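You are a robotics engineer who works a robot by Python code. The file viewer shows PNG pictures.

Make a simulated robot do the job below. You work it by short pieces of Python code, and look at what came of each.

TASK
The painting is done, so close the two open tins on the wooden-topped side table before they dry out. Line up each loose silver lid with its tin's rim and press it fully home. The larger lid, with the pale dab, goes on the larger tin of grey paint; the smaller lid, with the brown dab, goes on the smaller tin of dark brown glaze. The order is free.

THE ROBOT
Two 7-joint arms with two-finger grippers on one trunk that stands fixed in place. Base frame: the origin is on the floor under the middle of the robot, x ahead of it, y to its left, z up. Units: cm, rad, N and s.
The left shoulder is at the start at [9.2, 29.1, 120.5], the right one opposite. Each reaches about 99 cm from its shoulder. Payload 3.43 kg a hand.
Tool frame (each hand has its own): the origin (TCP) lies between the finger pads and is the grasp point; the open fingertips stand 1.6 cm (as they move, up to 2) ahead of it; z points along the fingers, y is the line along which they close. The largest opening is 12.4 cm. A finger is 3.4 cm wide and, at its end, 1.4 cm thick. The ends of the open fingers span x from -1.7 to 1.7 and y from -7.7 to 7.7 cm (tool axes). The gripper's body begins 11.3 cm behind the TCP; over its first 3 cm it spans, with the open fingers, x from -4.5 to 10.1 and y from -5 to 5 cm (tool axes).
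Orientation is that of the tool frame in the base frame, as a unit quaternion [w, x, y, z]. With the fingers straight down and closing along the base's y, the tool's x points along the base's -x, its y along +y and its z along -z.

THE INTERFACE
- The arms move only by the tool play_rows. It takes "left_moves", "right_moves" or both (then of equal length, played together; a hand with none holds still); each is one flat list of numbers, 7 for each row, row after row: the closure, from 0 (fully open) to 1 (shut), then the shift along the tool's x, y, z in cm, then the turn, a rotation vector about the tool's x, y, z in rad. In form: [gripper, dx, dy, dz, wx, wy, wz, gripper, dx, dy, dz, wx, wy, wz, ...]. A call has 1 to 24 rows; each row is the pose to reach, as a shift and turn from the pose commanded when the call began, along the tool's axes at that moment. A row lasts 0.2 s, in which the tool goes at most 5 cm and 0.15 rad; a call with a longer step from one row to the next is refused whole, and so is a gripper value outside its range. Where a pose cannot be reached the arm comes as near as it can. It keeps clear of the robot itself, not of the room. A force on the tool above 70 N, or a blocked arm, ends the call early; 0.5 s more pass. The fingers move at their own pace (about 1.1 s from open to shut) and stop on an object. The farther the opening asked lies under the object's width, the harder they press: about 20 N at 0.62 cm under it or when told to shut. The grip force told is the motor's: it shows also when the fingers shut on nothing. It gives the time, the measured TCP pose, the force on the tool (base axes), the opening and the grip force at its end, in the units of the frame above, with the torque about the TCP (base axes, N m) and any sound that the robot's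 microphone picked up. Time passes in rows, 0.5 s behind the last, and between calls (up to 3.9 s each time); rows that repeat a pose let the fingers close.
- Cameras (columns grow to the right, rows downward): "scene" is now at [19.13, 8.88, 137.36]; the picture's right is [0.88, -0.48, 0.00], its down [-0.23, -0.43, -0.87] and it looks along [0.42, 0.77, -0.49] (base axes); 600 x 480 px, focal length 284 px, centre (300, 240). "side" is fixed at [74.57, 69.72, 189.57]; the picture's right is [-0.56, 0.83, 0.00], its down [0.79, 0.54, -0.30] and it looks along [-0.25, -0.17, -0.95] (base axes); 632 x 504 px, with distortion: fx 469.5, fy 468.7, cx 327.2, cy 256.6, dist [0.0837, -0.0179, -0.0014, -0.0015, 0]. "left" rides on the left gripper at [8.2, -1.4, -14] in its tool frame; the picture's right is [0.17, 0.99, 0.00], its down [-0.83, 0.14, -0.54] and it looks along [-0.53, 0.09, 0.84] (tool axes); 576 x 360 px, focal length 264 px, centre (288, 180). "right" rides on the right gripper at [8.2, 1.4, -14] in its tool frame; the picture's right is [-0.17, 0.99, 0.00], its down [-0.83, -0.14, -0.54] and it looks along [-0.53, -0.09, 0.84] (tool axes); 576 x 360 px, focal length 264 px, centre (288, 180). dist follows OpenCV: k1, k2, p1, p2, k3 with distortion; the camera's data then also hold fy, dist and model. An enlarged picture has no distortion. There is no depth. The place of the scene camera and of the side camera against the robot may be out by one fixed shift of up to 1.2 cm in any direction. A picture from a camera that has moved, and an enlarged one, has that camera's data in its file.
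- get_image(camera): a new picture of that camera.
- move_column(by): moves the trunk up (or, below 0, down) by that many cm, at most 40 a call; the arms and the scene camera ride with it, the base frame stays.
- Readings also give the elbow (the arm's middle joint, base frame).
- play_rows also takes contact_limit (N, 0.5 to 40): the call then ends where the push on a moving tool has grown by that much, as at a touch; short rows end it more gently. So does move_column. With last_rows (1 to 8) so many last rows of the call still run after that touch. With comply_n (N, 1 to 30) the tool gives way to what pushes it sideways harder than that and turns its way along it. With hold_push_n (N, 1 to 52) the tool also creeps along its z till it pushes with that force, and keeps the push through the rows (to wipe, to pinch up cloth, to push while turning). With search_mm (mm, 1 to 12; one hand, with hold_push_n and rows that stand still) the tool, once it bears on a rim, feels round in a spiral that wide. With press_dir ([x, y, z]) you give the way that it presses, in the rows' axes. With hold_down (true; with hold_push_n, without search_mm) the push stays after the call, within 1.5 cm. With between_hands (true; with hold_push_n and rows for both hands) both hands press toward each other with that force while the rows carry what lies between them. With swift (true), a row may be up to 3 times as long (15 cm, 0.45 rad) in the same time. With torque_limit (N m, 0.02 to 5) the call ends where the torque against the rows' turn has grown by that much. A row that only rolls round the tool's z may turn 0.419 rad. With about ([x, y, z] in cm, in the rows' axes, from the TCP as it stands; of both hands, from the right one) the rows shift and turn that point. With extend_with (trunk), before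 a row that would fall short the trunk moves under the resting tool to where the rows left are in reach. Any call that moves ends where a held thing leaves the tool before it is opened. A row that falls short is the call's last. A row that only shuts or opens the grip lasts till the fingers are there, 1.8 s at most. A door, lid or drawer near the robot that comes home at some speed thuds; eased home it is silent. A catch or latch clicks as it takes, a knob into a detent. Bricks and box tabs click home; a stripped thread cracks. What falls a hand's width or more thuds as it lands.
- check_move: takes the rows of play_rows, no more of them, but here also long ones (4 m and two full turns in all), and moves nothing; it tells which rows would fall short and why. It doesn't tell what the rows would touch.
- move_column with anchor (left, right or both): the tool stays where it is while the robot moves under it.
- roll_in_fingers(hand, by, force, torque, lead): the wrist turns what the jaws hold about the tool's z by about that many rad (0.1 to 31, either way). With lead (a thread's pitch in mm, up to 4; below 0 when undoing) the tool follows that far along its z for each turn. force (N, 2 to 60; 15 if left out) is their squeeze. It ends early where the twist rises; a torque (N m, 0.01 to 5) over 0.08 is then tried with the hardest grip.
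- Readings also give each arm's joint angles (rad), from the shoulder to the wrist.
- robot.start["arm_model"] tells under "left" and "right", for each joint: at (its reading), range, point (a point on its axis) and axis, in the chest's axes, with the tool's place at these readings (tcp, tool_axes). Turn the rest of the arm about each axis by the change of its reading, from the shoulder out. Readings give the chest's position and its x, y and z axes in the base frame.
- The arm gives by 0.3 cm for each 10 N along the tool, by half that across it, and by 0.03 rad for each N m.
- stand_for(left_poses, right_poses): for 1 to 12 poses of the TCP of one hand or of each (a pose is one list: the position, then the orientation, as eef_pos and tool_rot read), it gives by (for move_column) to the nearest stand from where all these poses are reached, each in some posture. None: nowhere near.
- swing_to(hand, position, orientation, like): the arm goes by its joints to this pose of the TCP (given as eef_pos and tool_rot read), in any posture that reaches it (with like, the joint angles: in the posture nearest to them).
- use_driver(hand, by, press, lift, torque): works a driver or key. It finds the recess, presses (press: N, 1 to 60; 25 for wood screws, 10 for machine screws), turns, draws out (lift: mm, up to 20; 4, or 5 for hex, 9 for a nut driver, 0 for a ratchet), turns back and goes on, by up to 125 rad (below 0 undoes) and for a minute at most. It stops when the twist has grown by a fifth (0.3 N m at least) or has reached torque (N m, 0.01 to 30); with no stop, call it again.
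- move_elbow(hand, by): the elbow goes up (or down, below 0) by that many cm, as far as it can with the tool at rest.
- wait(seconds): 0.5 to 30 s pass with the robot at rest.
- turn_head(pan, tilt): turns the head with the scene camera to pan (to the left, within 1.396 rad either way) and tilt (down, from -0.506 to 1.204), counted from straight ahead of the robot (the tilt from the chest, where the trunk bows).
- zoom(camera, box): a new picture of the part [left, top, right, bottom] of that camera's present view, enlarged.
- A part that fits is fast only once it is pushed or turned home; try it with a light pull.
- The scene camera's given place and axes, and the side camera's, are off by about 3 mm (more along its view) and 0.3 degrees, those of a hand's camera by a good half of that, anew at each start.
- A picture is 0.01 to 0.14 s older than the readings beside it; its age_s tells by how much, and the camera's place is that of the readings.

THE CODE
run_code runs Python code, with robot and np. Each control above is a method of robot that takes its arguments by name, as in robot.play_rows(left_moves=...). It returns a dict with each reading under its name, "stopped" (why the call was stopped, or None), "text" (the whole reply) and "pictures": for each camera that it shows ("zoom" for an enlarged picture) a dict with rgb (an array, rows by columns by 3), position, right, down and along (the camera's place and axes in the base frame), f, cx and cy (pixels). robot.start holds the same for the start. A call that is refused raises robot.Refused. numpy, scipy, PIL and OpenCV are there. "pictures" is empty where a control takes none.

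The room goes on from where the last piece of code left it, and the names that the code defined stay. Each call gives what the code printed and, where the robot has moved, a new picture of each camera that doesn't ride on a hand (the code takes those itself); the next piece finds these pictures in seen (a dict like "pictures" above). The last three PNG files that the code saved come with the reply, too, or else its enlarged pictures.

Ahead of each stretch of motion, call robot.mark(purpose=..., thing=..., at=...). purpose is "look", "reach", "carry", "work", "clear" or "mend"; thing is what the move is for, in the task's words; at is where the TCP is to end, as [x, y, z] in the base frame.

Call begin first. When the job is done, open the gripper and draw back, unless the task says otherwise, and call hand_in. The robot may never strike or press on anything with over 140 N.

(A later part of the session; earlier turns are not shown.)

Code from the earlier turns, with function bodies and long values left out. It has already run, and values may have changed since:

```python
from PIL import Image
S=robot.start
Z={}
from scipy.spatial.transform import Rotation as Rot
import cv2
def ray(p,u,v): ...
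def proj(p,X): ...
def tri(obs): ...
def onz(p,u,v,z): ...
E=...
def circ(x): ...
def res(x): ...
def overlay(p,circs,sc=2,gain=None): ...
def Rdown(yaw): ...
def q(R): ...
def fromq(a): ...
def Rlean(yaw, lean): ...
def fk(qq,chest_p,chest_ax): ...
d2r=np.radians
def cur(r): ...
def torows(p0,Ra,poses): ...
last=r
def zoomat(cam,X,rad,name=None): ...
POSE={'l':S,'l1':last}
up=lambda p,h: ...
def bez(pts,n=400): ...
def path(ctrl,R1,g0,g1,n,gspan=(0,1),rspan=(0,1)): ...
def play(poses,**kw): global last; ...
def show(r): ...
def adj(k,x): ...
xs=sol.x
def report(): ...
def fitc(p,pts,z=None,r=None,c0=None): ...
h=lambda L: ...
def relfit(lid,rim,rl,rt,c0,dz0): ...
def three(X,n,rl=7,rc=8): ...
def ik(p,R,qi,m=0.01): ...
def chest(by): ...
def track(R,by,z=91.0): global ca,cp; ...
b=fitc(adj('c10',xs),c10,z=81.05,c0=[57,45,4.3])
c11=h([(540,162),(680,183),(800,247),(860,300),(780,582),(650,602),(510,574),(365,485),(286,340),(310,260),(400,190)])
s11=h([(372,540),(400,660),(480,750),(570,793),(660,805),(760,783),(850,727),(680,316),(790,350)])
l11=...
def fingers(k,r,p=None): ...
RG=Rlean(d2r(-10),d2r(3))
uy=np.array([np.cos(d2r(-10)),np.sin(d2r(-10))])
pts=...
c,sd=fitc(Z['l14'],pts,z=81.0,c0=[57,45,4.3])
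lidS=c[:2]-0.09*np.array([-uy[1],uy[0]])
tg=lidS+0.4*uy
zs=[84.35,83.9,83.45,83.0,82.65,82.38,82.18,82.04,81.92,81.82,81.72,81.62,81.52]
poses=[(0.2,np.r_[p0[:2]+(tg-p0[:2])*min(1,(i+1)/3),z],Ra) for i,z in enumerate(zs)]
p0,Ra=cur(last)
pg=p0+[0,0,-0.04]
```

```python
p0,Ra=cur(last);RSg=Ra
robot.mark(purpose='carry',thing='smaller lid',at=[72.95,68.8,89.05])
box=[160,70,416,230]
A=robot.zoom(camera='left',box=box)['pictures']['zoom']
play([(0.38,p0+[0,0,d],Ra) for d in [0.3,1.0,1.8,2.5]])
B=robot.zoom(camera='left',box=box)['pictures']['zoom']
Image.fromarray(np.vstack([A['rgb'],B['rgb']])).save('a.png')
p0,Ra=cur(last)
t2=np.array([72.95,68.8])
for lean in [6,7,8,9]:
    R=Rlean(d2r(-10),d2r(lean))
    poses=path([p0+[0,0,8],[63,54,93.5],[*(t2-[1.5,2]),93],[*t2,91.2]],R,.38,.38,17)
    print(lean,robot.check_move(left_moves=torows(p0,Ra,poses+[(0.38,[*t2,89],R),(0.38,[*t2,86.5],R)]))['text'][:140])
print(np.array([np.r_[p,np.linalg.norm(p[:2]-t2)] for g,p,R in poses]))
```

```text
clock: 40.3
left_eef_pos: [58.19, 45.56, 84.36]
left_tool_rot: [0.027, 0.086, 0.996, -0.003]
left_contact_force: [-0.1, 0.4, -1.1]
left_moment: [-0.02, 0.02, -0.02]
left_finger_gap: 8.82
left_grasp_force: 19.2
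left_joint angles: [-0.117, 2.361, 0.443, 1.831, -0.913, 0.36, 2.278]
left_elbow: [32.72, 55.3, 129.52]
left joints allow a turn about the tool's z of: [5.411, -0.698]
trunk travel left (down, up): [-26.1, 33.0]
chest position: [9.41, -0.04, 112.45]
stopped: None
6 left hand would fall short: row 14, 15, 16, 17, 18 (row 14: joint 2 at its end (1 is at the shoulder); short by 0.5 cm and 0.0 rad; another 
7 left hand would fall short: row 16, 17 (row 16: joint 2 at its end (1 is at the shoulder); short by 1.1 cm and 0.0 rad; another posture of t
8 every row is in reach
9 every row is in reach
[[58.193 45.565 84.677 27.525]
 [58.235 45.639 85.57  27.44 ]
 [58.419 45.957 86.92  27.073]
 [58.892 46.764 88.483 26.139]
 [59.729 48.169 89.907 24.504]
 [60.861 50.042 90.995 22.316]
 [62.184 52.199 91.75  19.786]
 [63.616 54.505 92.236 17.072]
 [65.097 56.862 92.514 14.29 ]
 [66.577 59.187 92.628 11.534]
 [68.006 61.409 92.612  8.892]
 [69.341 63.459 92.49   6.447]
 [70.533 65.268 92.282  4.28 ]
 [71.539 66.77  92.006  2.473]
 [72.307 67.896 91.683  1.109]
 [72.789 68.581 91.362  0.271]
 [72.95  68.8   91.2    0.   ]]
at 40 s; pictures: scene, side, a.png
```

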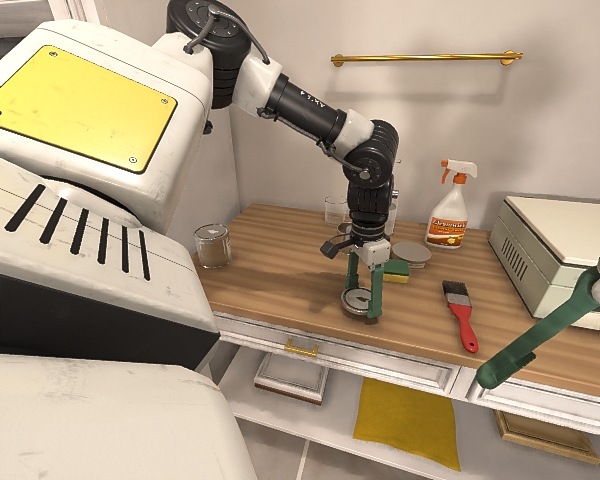

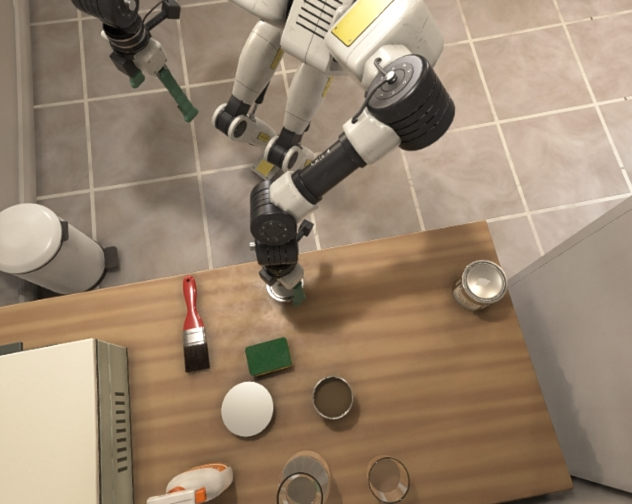

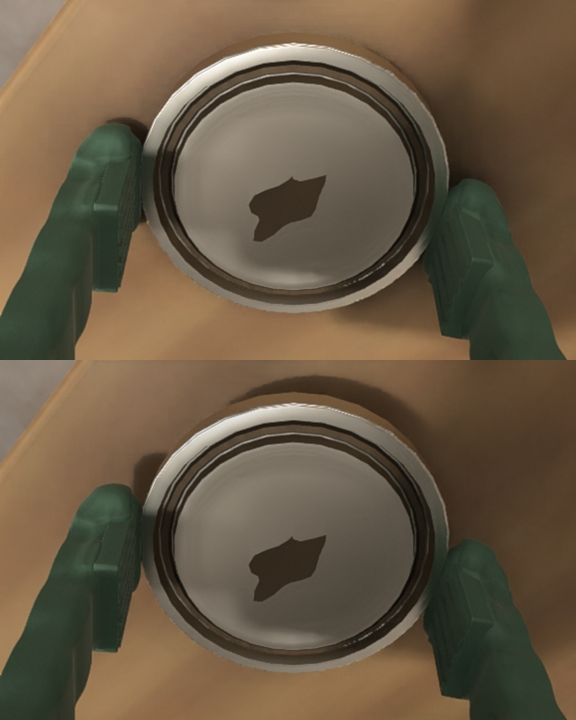

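```python
R8=Rlean(d2r(-10),d2r(8));t2=np.array([72.85,68.8])
poses=path([p0+[0,0,8],[63,54,93.5],[*(t2-[1.5,2]),93],[*t2,91.2]],R8,.38,.38,18)
play(poses)
POSE['l16']=last
three([72.5,68.8,88],'16',rl=6.5,rc=7.5)
```

```text
clock: 44.6
left_eef_pos: [73.18, 68.69, 91.29]
left_tool_rot: [0.069, 0.088, 0.994, -0.006]
left_contact_force: [-0.4, -0.5, -0.2]
left_moment: [0.01, -0.03, -0.03]
left_finger_gap: 8.82
left_grasp_force: 19.3
left_joint angles: [-0.527, 2.557, 0.147, 0.545, -0.714, 1.166, 1.758]
left_elbow: [41.89, 50.25, 120.51]
left joints allow a turn about the tool's z of: [5.236, -1.222]
trunk travel left (down, up): [-26.1, 33.0]
chest position: [9.4, -0.03, 112.46]
stopped: None
at 45 s; pictures: scene, side, a.png, b.png, c.png
```

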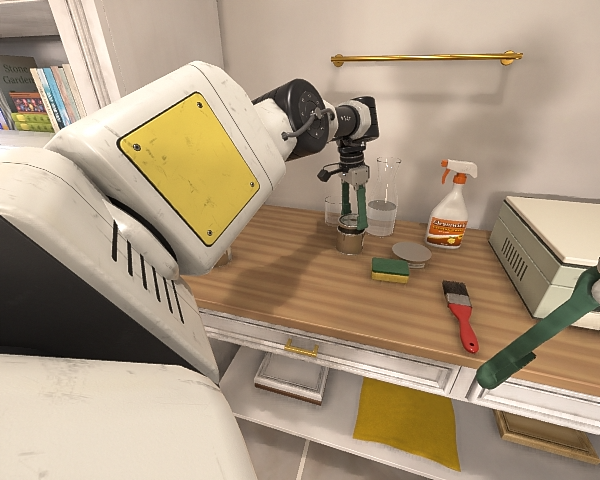

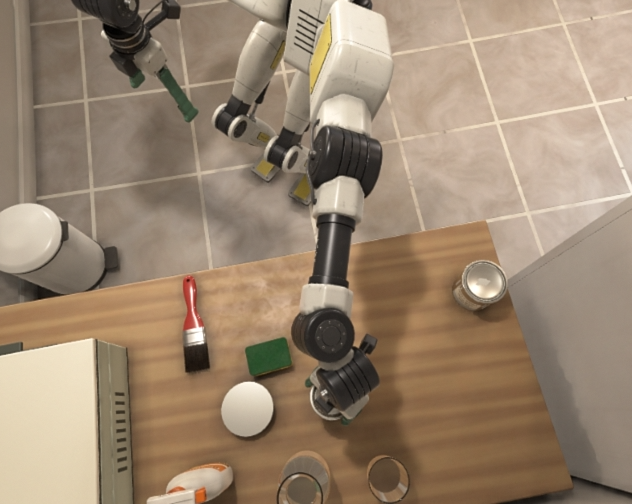

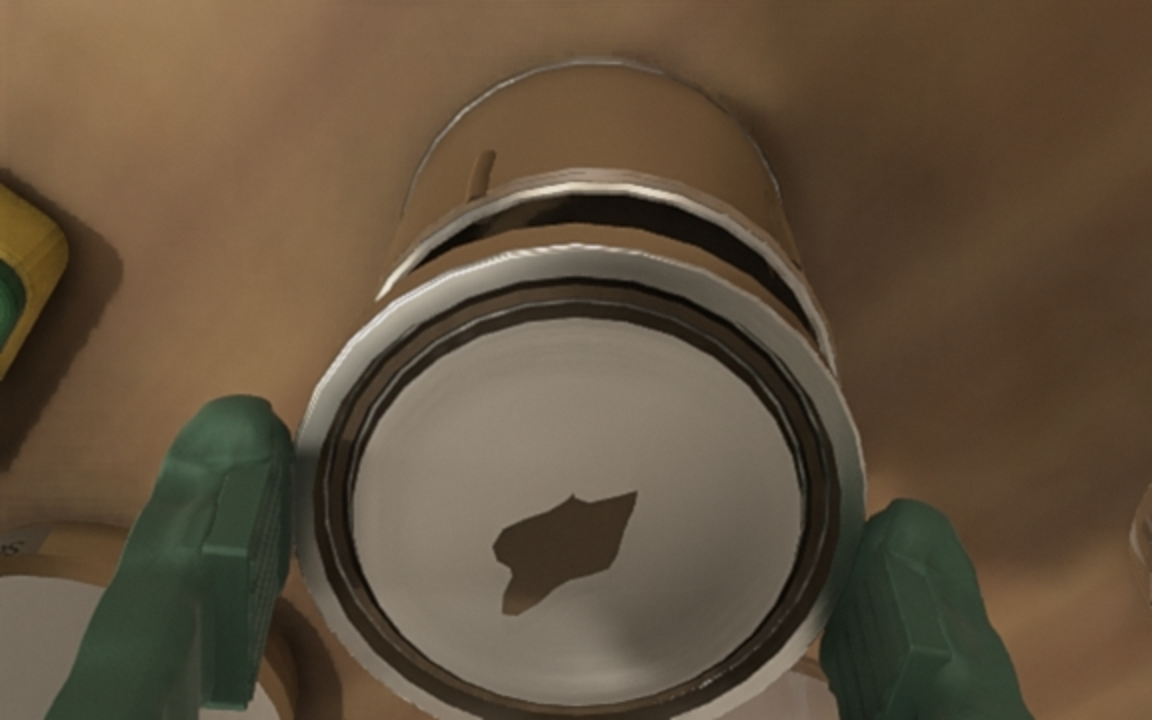

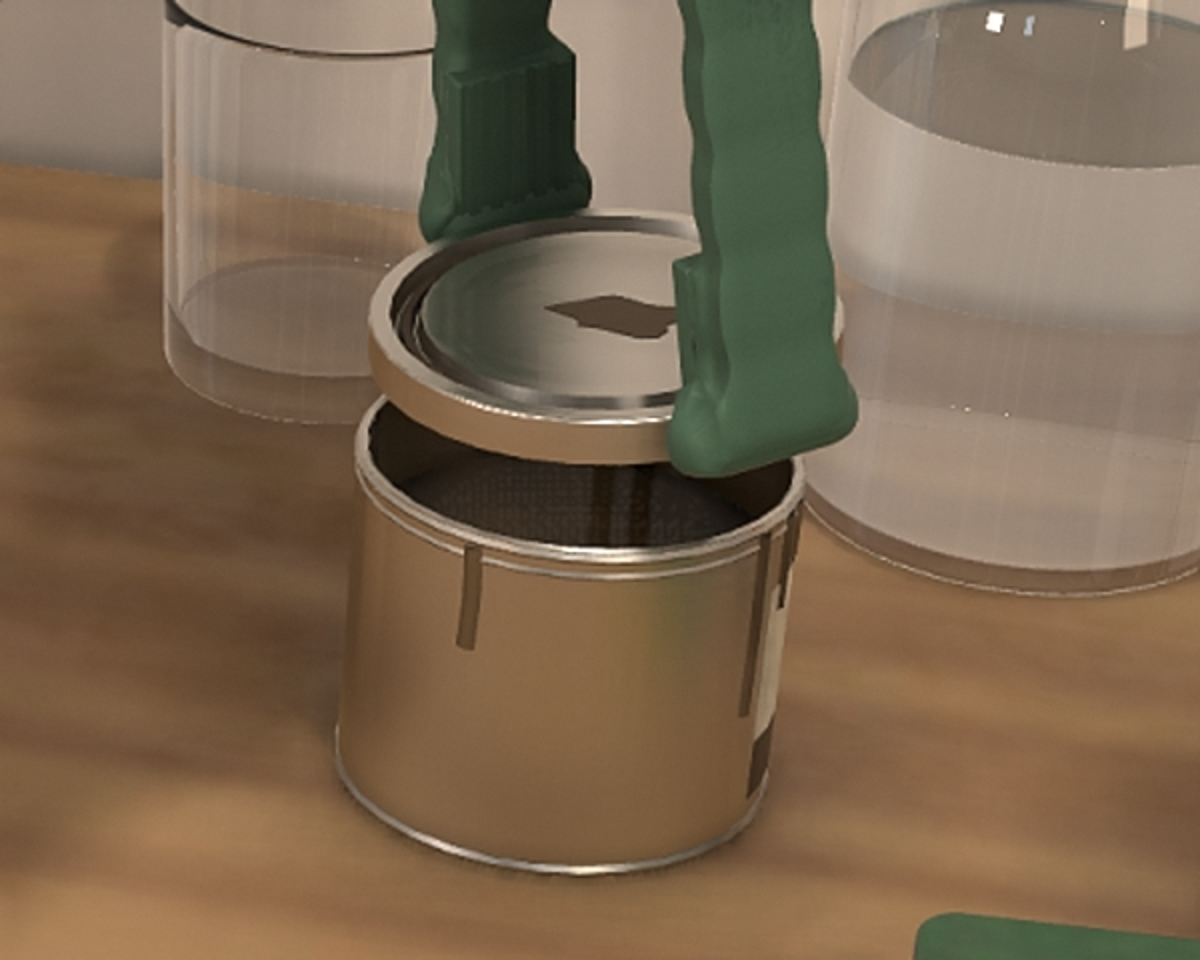

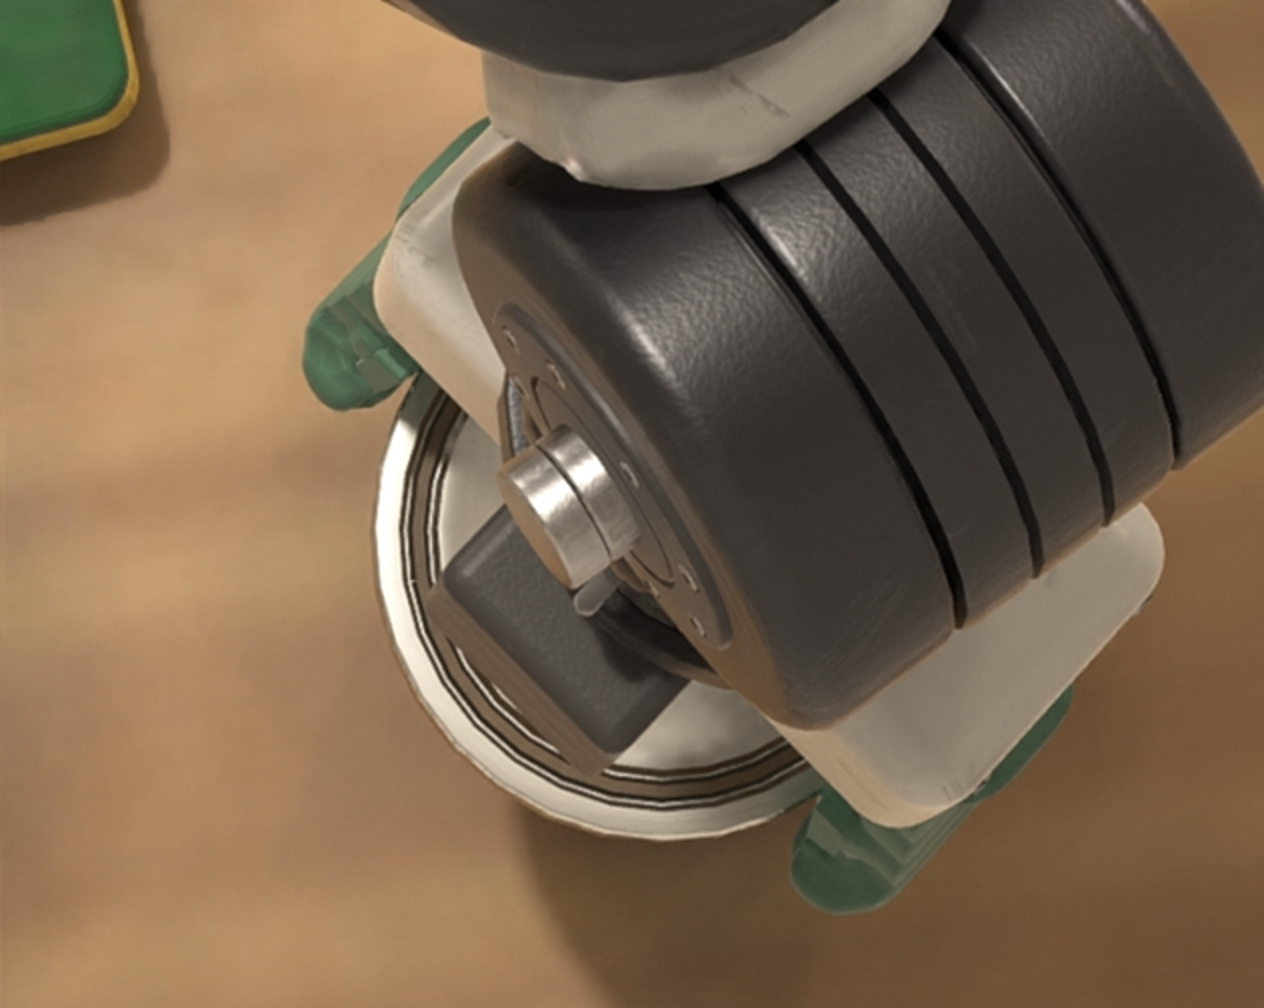

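```python
def remap(k1,k2,pts):
    return [tuple(proj(Z[k2],onz(Z[k1],a,b,87))[0]) for a,b in pts]
rim_s12=h([(670,270),(780,293),(870,362),(928,455),(944,550),(922,668),(855,767),(770,822),(670,841),(560,815),(475,755),(415,660),(396,555),(420,440),(485,345),(570,290)])
lid={'l16':h([(580,243),(690,264),(780,320),(840,395),(866,490),(780,680),(420,708),(340,640),(295,540),(300,440),(345,345),(430,280)]),
'c16':h([(620,209),(680,214),(420,250),(368,315),(400,365),(480,406),(560,422),(640,424),(844,320)]),
's16':h([(405,405),(380,470),(374,540),(390,630),(430,708),(490,775),(570,820),(660,838),(740,828),(800,803)])}
rim={'l16':h([(590,169),(510,182),(440,220),(390,270),(680,184),(750,225),(805,280),(833,350)]),
'c16':h([(355,450),(372,407),(385,500),(470,545),(550,560),(620,563),(700,555),(770,529),(806,480)]),
's16':remap('s12','s16',rim_s12)}
v=relfit(lid,rim,4.33,4.23,[72.3,68.8,87],3.3)
print(fitc(adj('s16',xs),lid['s16'],z=v[2]+v[5]+.2,c0=[72,68,4.3]),fitc(adj('s16',xs),rim['s16'],z=v[2],c0=[72,68,4.3]))
p0,Ra=cur(last)
tg=p0[:2]-v[3:5]
for lean in [3,4,4.5,5,5.5,6,7]:
    R=Rlean(d2r(-10),d2r(lean))
    print(lean,robot.check_move(left_moves=torows(p0,Ra,[(0.38,[*tg,90.5],Ra),(0.38,[*tg,89.3],R),(0.38,[*tg,89.0],R),(0.38,[*tg,88],R),(0.38,[*tg,87],R)]))['text'][:140])
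```

```text
tin [72.201 68.844 86.854] lid-tin [ 0.093 -0.233  3.144] tilt deg [-0.504 -4.502] cam [-0.104 -0.184 -0.073  0.03   0.072 -0.02   0.068  0.083  0.096] rms 0.6450253813260122 sd [0.02  0.02  0.026 0.005 0.005]
(array([72.19 , 68.523,  4.339]), np.float64(0.01633072035248423)) (array([72.141, 68.765,  4.225]), np.float64(0.01068669868987505))
3 left hand would fall short: row 2, 3, 4, 5 (row 2: joint 2 at its end (1 is at the shoulder); short by 0.8 cm and 0.052 rad; another posture
4 left hand would fall short: row 2, 3, 4, 5 (row 2: joint 2 at its end (1 is at the shoulder); short by 0.7 cm and 0.035 rad; another posture
4.5 left hand would fall short: row 2, 3, 4, 5 (row 2: joint 2 at its end (1 is at the shoulder); short by 0.6 cm and 0.035 rad; another posture
5 left hand would fall short: row 2, 3, 4 (row 2: joint 2 at its end (1 is at the shoulder); short by 0.4 cm and 0.017 rad; another posture of
5.5 left hand would fall short: row 3 (row 3: joint 2 at its end (1 is at the shoulder); short by 0.3 cm and 0.0 rad; another posture of the arm
6 every row is in reach
7 every row is in reach
at 45 s; pictures: scene, side
```

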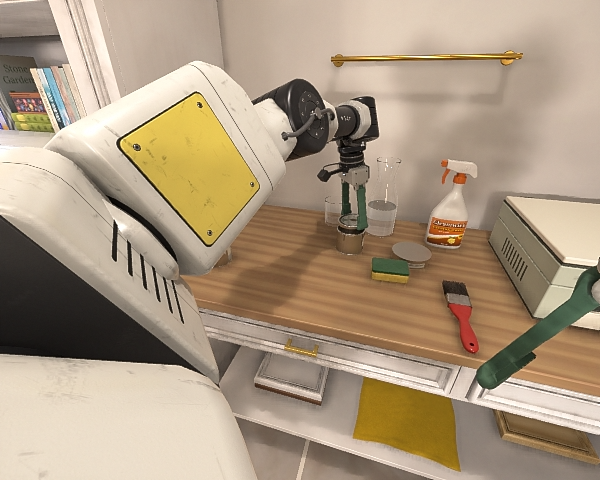

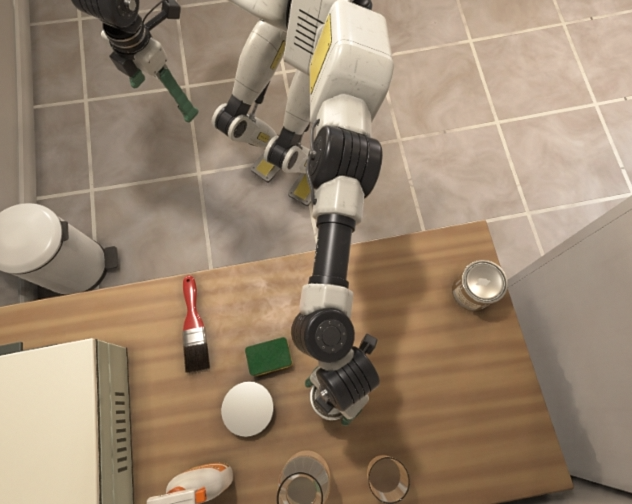

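```python
p0,Ra=cur(last)
tg=p0[:2]+[-0.06,0.235]
zs=[91.0,90.55,90.15,89.85,89.62,89.45,89.3,89.17,89.04,88.9,88.76,88.62]
poses=[(0.38,np.r_[p0[:2]+(tg-p0[:2])*min(1,(i+1)/3),z],Ra*Rot.from_rotvec([0,d2r(1.5)*min(1,(i+1)/5),0])) for i,z in enumerate(zs)]
print(robot.check_move(left_moves=torows(p0,Ra,poses))['text'])
play(poses,contact_limit=4)
POSE['l17']=last
three([72.5,68.8,88],'17',rl=6.5,rc=7.5)
```

```text
every row is in reach
clock: 47.5
left_eef_pos: [73.06, 68.94, 89.18]
left_tool_rot: [0.058, 0.089, 0.994, -0.003]
left_contact_force: [-0.4, -0.1, 1.9]
left_moment: [-0.03, 0.05, 0.0]
left_finger_gap: 8.82
left_grasp_force: 19.6
left_joint angles: [-0.555, 2.557, 0.112, 0.56, -0.616, 1.162, 1.843]
left_elbow: [42.49, 50.21, 119.66]
left joints allow a turn about the tool's z of: [5.236, -1.222]
trunk travel left (down, up): [-26.2, 32.9]
chest position: [9.36, -0.12, 112.47]
stopped in row 12 (left hand): the force on the tool changed by as much as was asked; the commanded pose now lies on the row's line, as far along as the tool got
stopped: stopped in row 12 (left hand): the force on the tool changed by as much as was asked; the commanded pose now lies on the row's line, as far along as the tool got
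at 47 s; pictures: scene, side, a.png, b.png, c.png
```

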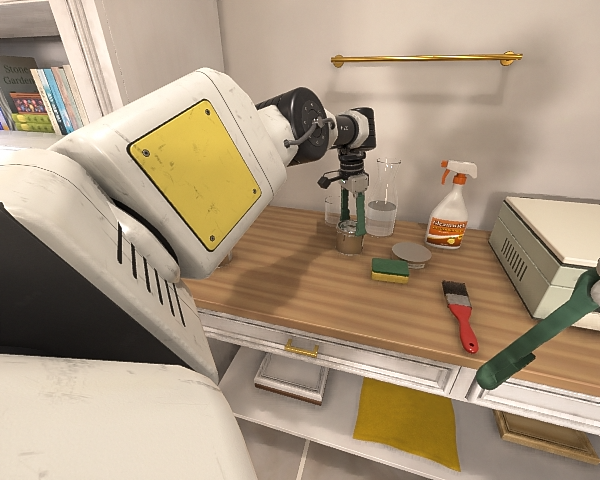

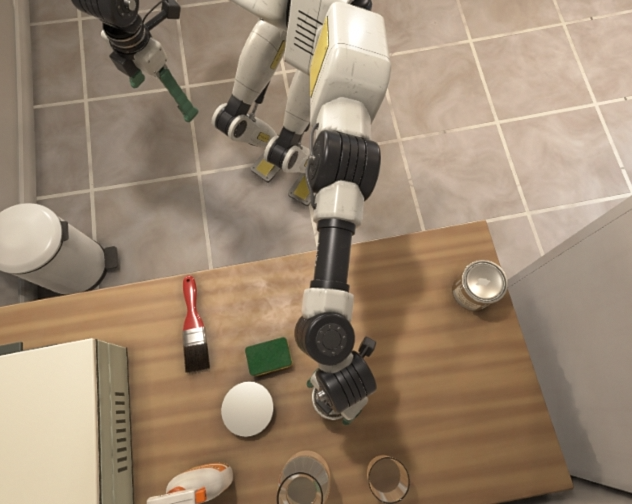

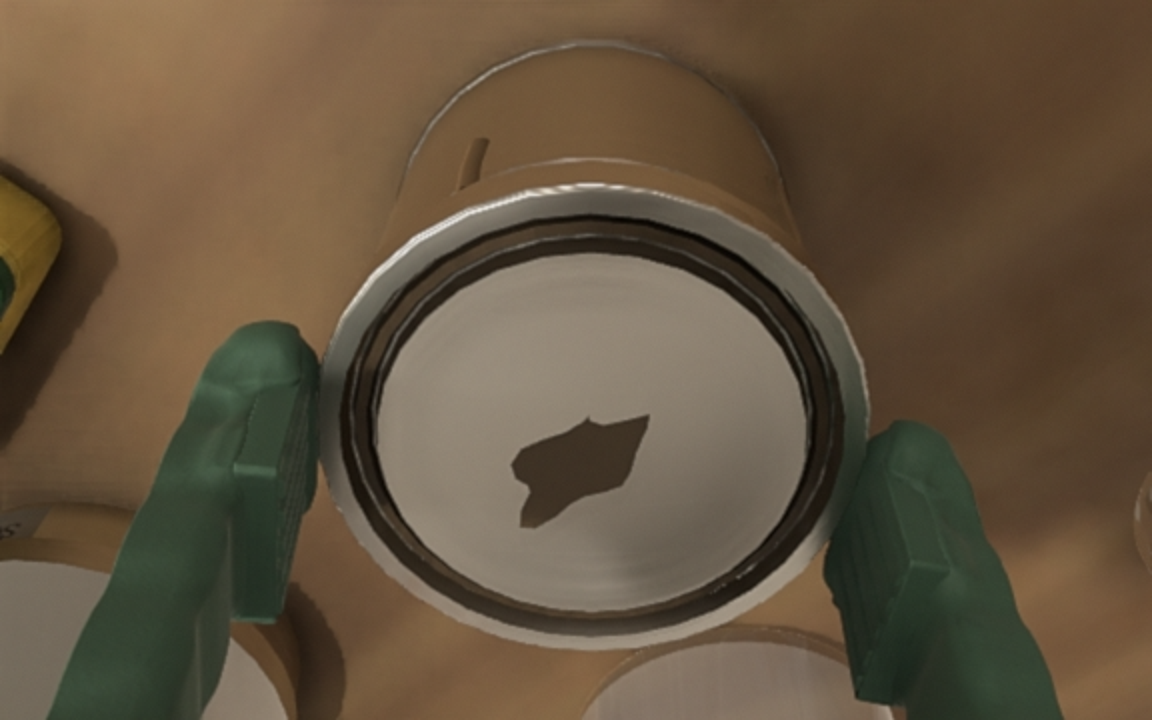

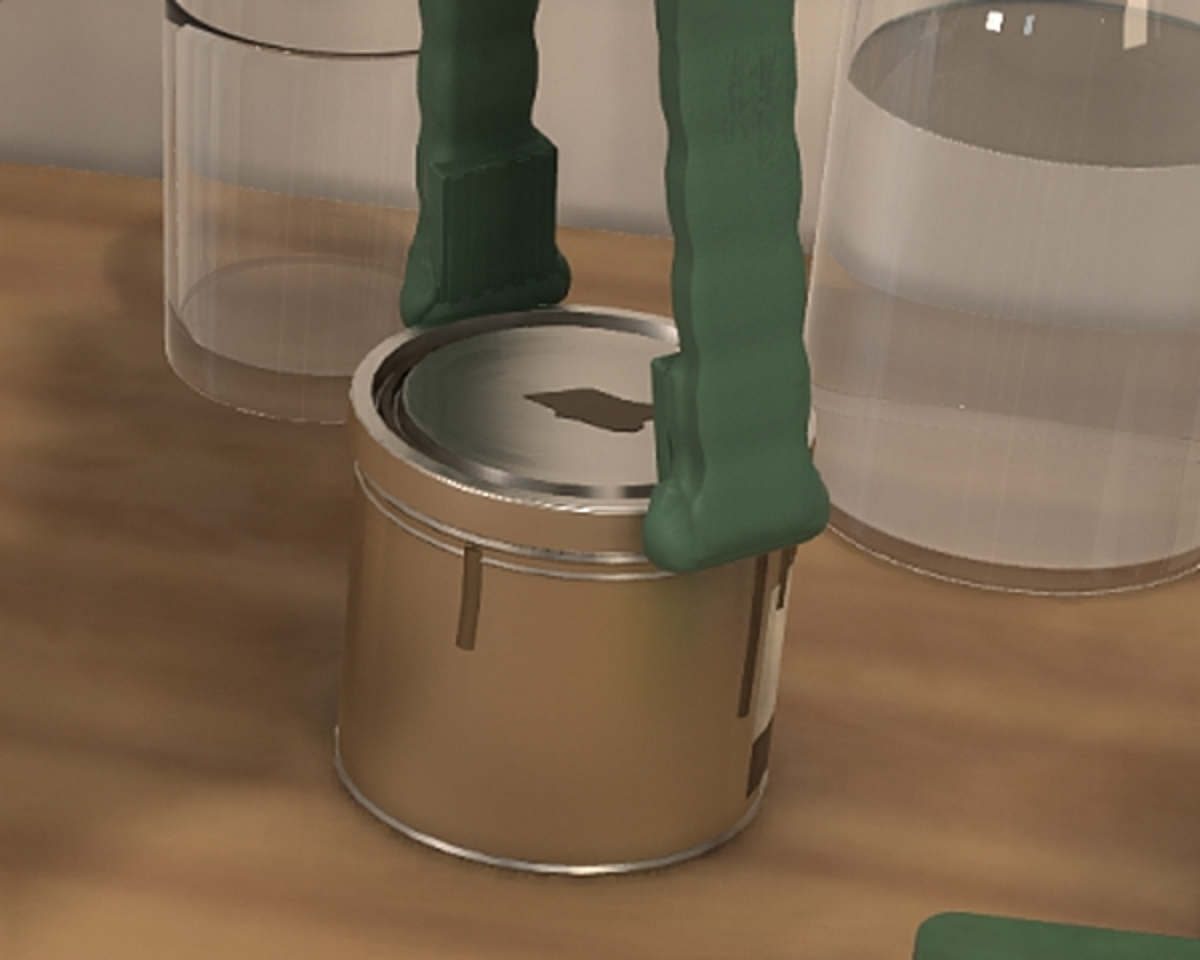

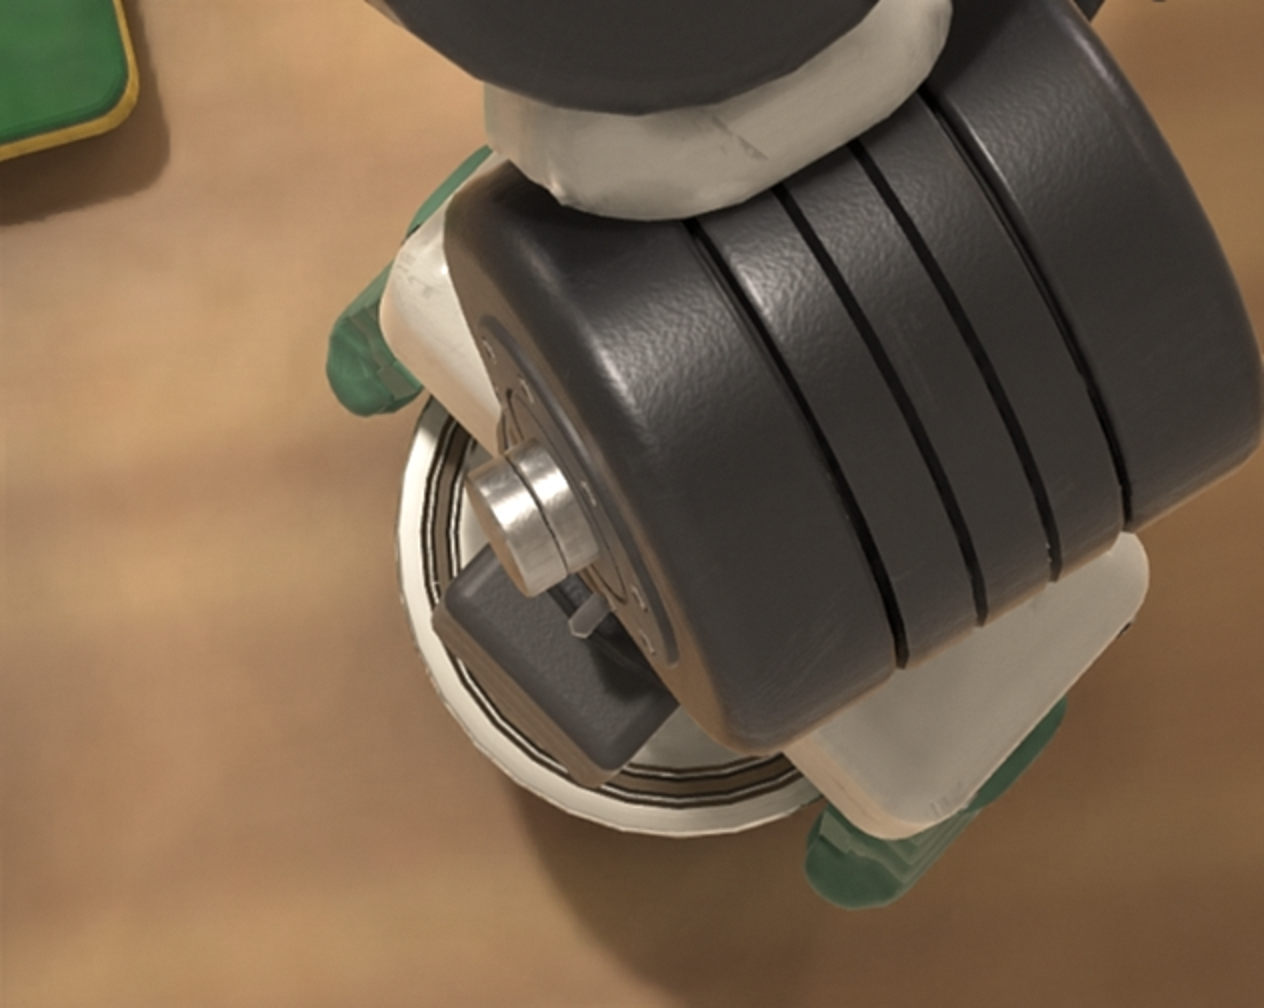

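```python
lid17={'l17':h([(590,182),(700,204),(785,252),(845,325),(870,420),(790,582),(700,635),(600,651),(490,635),(390,573),(320,450),(325,355),(370,275),(450,215)]),
'c17':h([(580,306),(660,314),(400,334),(349,390),(380,445),(460,490),(545,511),(620,516),(816,425)]),
's17':h([(425,410),(400,480),(394,550),(410,630),(445,705),(505,772),(585,819),(680,836),(750,828),(810,805)])}
rim17={'c17':rim['c16'],'s17':remap('s12','s17',rim_s12)}
v=relfit(lid17,rim17,4.33,4.23,[72.3,68.8,87],1)
print(fitc(adj('s17',xs),lid17['s17'],z=v[2]+v[5],c0=[72,68,4.3]),fitc(adj('s17',xs),rim17['s17'],z=v[2],c0=[72,68,4.3]))
```

```text
tin [72.159 68.82  86.865] lid-tin [-0.035 -0.033  1.132] tilt deg [ 0.498 -0.582] cam [-0.065 -0.183  0.006  0.045  0.101 -0.052  0.019  0.055  0.046] rms 0.5694382313468486 sd [0.023 0.023 0.027 0.005 0.006]
(array([72.071, 68.738,  4.355]), np.float64(0.013065350435402258)) (array([72.142, 68.765,  4.225]), np.float64(0.01068562318278255))
at 47 s; pictures: none, as the robot has not moved
```

```python
robot.mark(purpose='work',thing='smaller lid',at=[73.1,68.95,88.4])
p0,Ra=cur(last);ptouch=p0.copy()
poses=[(0.38,p0+[0.04,0.01,-d],Ra) for d in [0.15,0.4,0.65,0.9,1.15,1.4,1.65,1.9,2.1,2.3]]
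ck=robot.check_move(left_moves=torows(p0,Ra,poses))['text'];print(ck);assert 'every row' in ck
play(poses,contact_limit=38)
three([72.5,68.8,88],'18',rl=6.5,rc=7.5)
```

```text
every row is in reach
clock: 49.8
left_eef_pos: [73.09, 68.82, 88.04]
left_tool_rot: [0.059, 0.09, 0.994, 0.001]
left_contact_force: [1.4, 2.4, 18.9]
left_moment: [0.06, 0.1, -0.02]
left_finger_gap: 8.79
left_grasp_force: 18.5
left_joint angles: [-0.581, 2.553, 0.127, 0.553, -0.606, 1.145, 1.848]
left_elbow: [42.54, 50.09, 118.77]
left joints allow a turn about the tool's z of: [5.411, -1.222]
trunk travel left (down, up): [-26.2, 32.9]
chest position: [9.23, -0.06, 112.5]
heard: snap
stopped: None
at 50 s; pictures: scene, side, a.png, b.png, c.png
```

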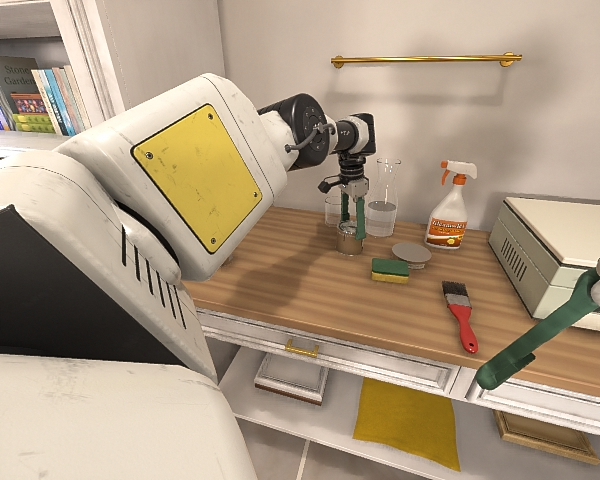

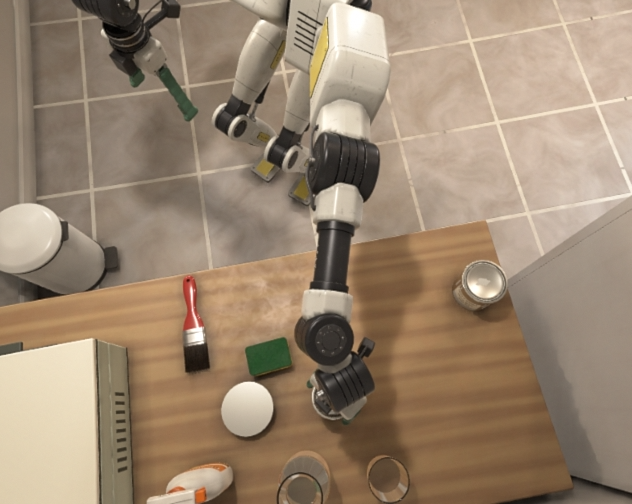

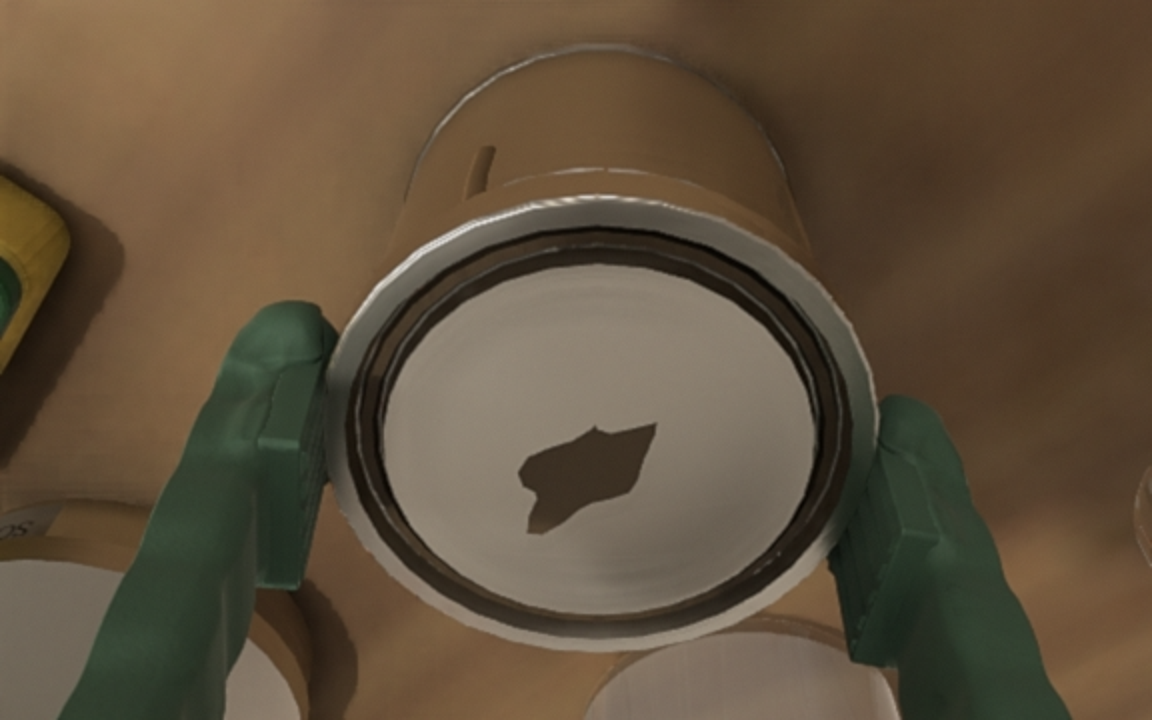

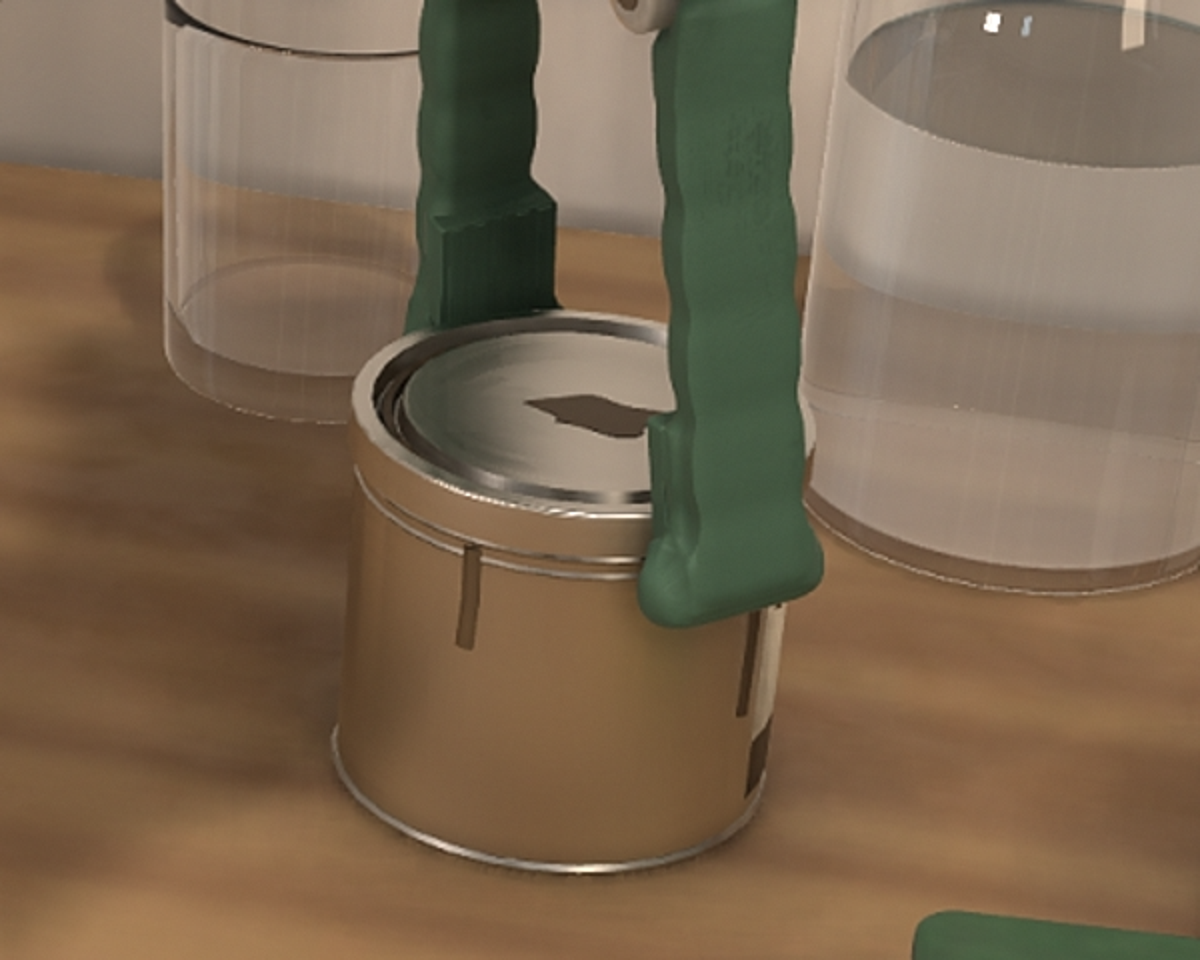

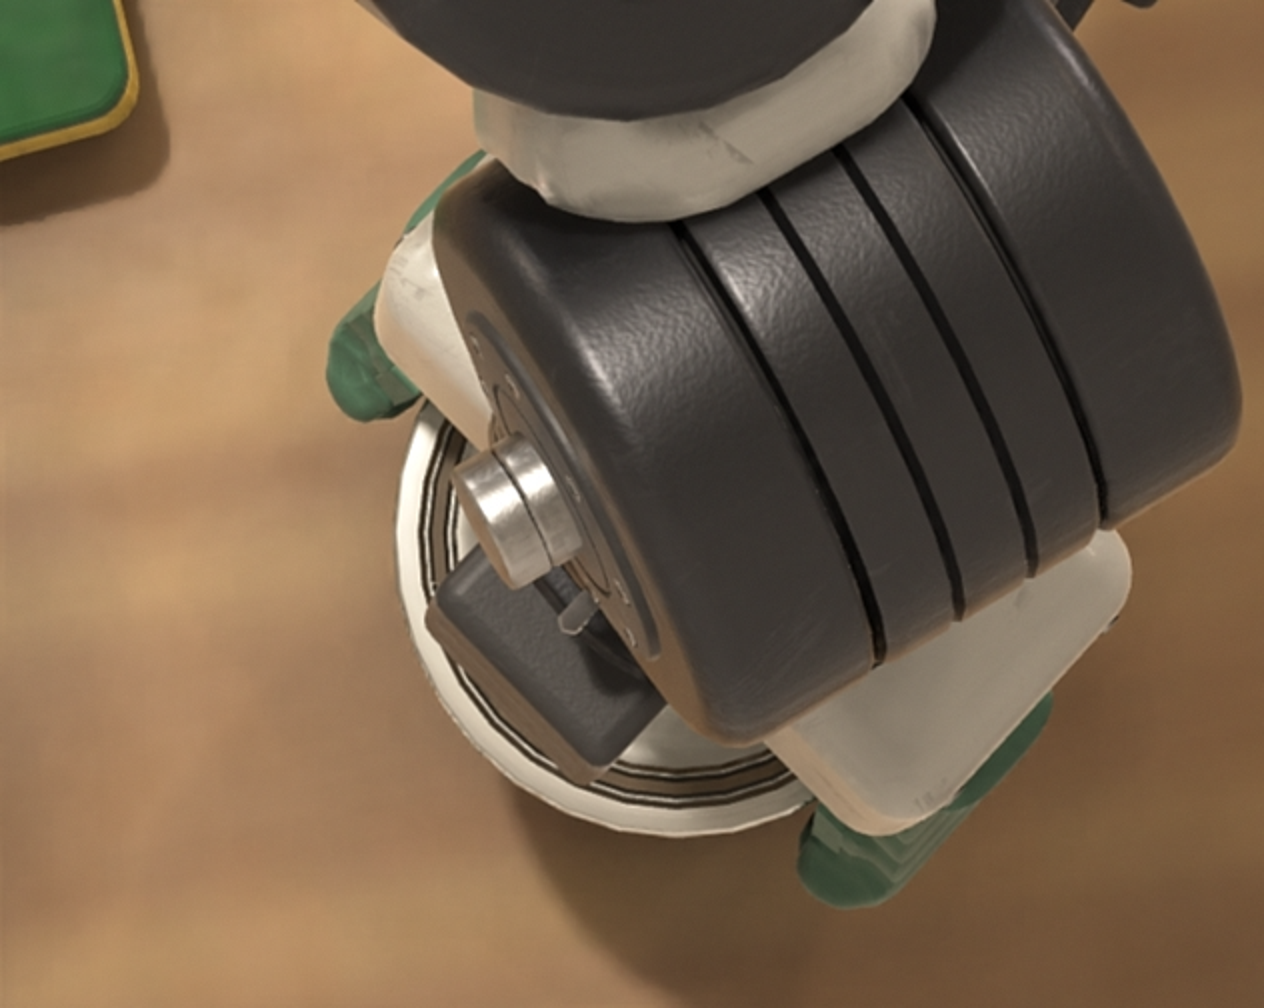

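```python
p0,Ra=cur(last)
play([(0.38,p0+[0,0,d],Ra) for d in [0.5,1.0,1.35,1.5,1.5]])
zoomat('scene',[72.5,68.8,88],7.5,'c19');zoomat('left',[72.5,68.8,88],6.5,'l19')
```

```text
clock: 50.9
left_eef_pos: [73.04, 68.94, 88.19]
left_tool_rot: [0.054, 0.088, 0.995, -0.004]
left_contact_force: [0.1, -0.3, -4.5]
left_moment: [-0.01, -0.02, 0.01]
left_finger_gap: 8.7
left_grasp_force: 18.2
left_joint angles: [-0.574, 2.555, 0.119, 0.553, -0.609, 1.159, 1.848]
left_elbow: [42.43, 50.33, 119.07]
left joints allow a turn about the tool's z of: [5.411, -1.222]
trunk travel left (down, up): [-26.2, 32.9]
chest position: [9.39, -0.01, 112.58]
stopped: None
at 51 s; pictures: scene, side, 406_zoom.png, 408_zoom.png
```

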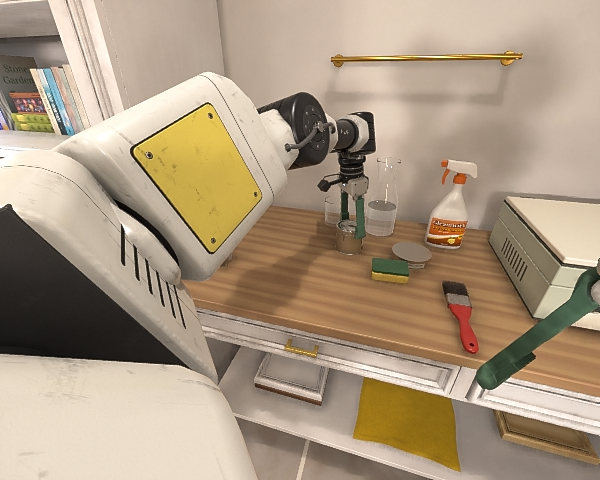

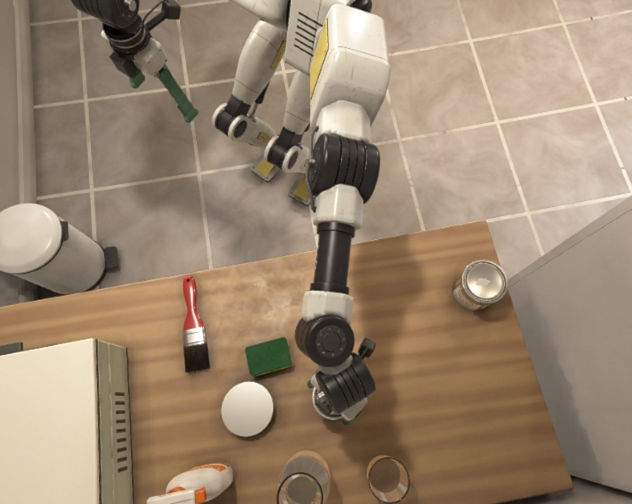

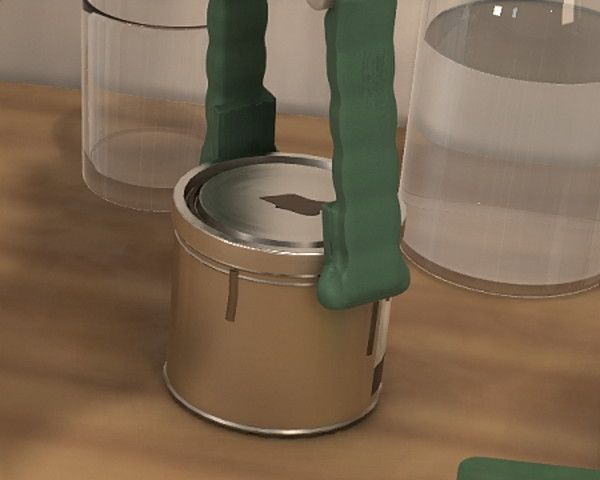

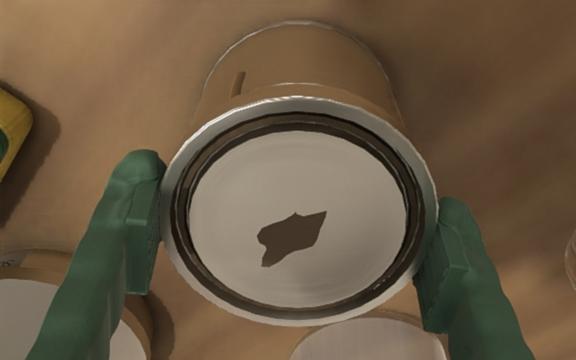

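```python
p0,Ra=cur(last)
end=[57,60,103]
rel=[(0.38,p0+[0,0,-.38],Ra),(0.28,p0+[0,0,-.38],Ra),(0.14,p0+[0,0,-.38],Ra)]
ret=path([p0+[-2.5,0.4,7],[66,66,99],end],Ra,0.1,0.0,12,gspan=(0,.2))
poses=rel+ret
print(np.array([p for g,p,R in poses]))
ck=robot.check_move(left_moves=torows(p0,Ra,poses))['text'];print(ck);assert 'every row' in ck
robot.mark(purpose='clear',thing='smaller lid',at=end)
play(poses)
ims=[zoomat('scene',[72.5,68.8,85],7.5)['rgb'],zoomat('scene',[33.7,82.7,86],8)['rgb']]
Image.fromarray(np.hstack(ims)).save('a.png')
ims=[zoomat('side',[72.5,68.8,87],7.5)['rgb'],zoomat('side',[33.7,82.7,86],8)['rgb']]
Image.fromarray(np.hstack(ims)).save('b.png')
Image.fromarray(np.hstack([S['pictures']['side']['rgb'],robot.get_image(camera='side')['pictures']['side']['rgb']])).save('c.png')
```

```text
[[ 73.04   68.94   87.81 ]
 [ 73.04   68.94   87.81 ]
 [ 73.04   68.94   87.81 ]
 [ 72.873  68.961  88.645]
 [ 72.366  68.962  89.887]
 [ 71.469  68.796  91.696]
 [ 70.123  68.297  93.789]
 [ 68.348  67.387  95.867]
 [ 66.269  66.142  97.724]
 [ 64.067  64.722  99.292]
 [ 61.917  63.294 100.578]
 [ 59.983  61.997 101.597]
 [ 58.421  60.95  102.352]
 [ 57.378  60.252 102.831]
 [ 57.     60.    103.   ]]
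every row is in reach
clock: 54.5
left_eef_pos: [57.03, 60.28, 103.0]
left_tool_rot: [0.056, 0.089, 0.994, -0.002]
left_contact_force: [0.3, 1.0, 0.3]
left_moment: [0.05, -0.02, 0.04]
left_finger_gap: 12.25
left_grasp_force: 0.1
left_joint angles: [0.291, 2.4, 0.127, 1.511, -1.089, 0.757, 1.791]
left_elbow: [24.0, 54.76, 136.79]
left joints allow a turn about the tool's z of: [4.887, -1.222]
trunk travel left (down, up): [-26.2, 32.9]
chest position: [9.36, -0.04, 112.63]
stopped: None
at 55 s; pictures: scene, side, a.png, b.png, c.png
```

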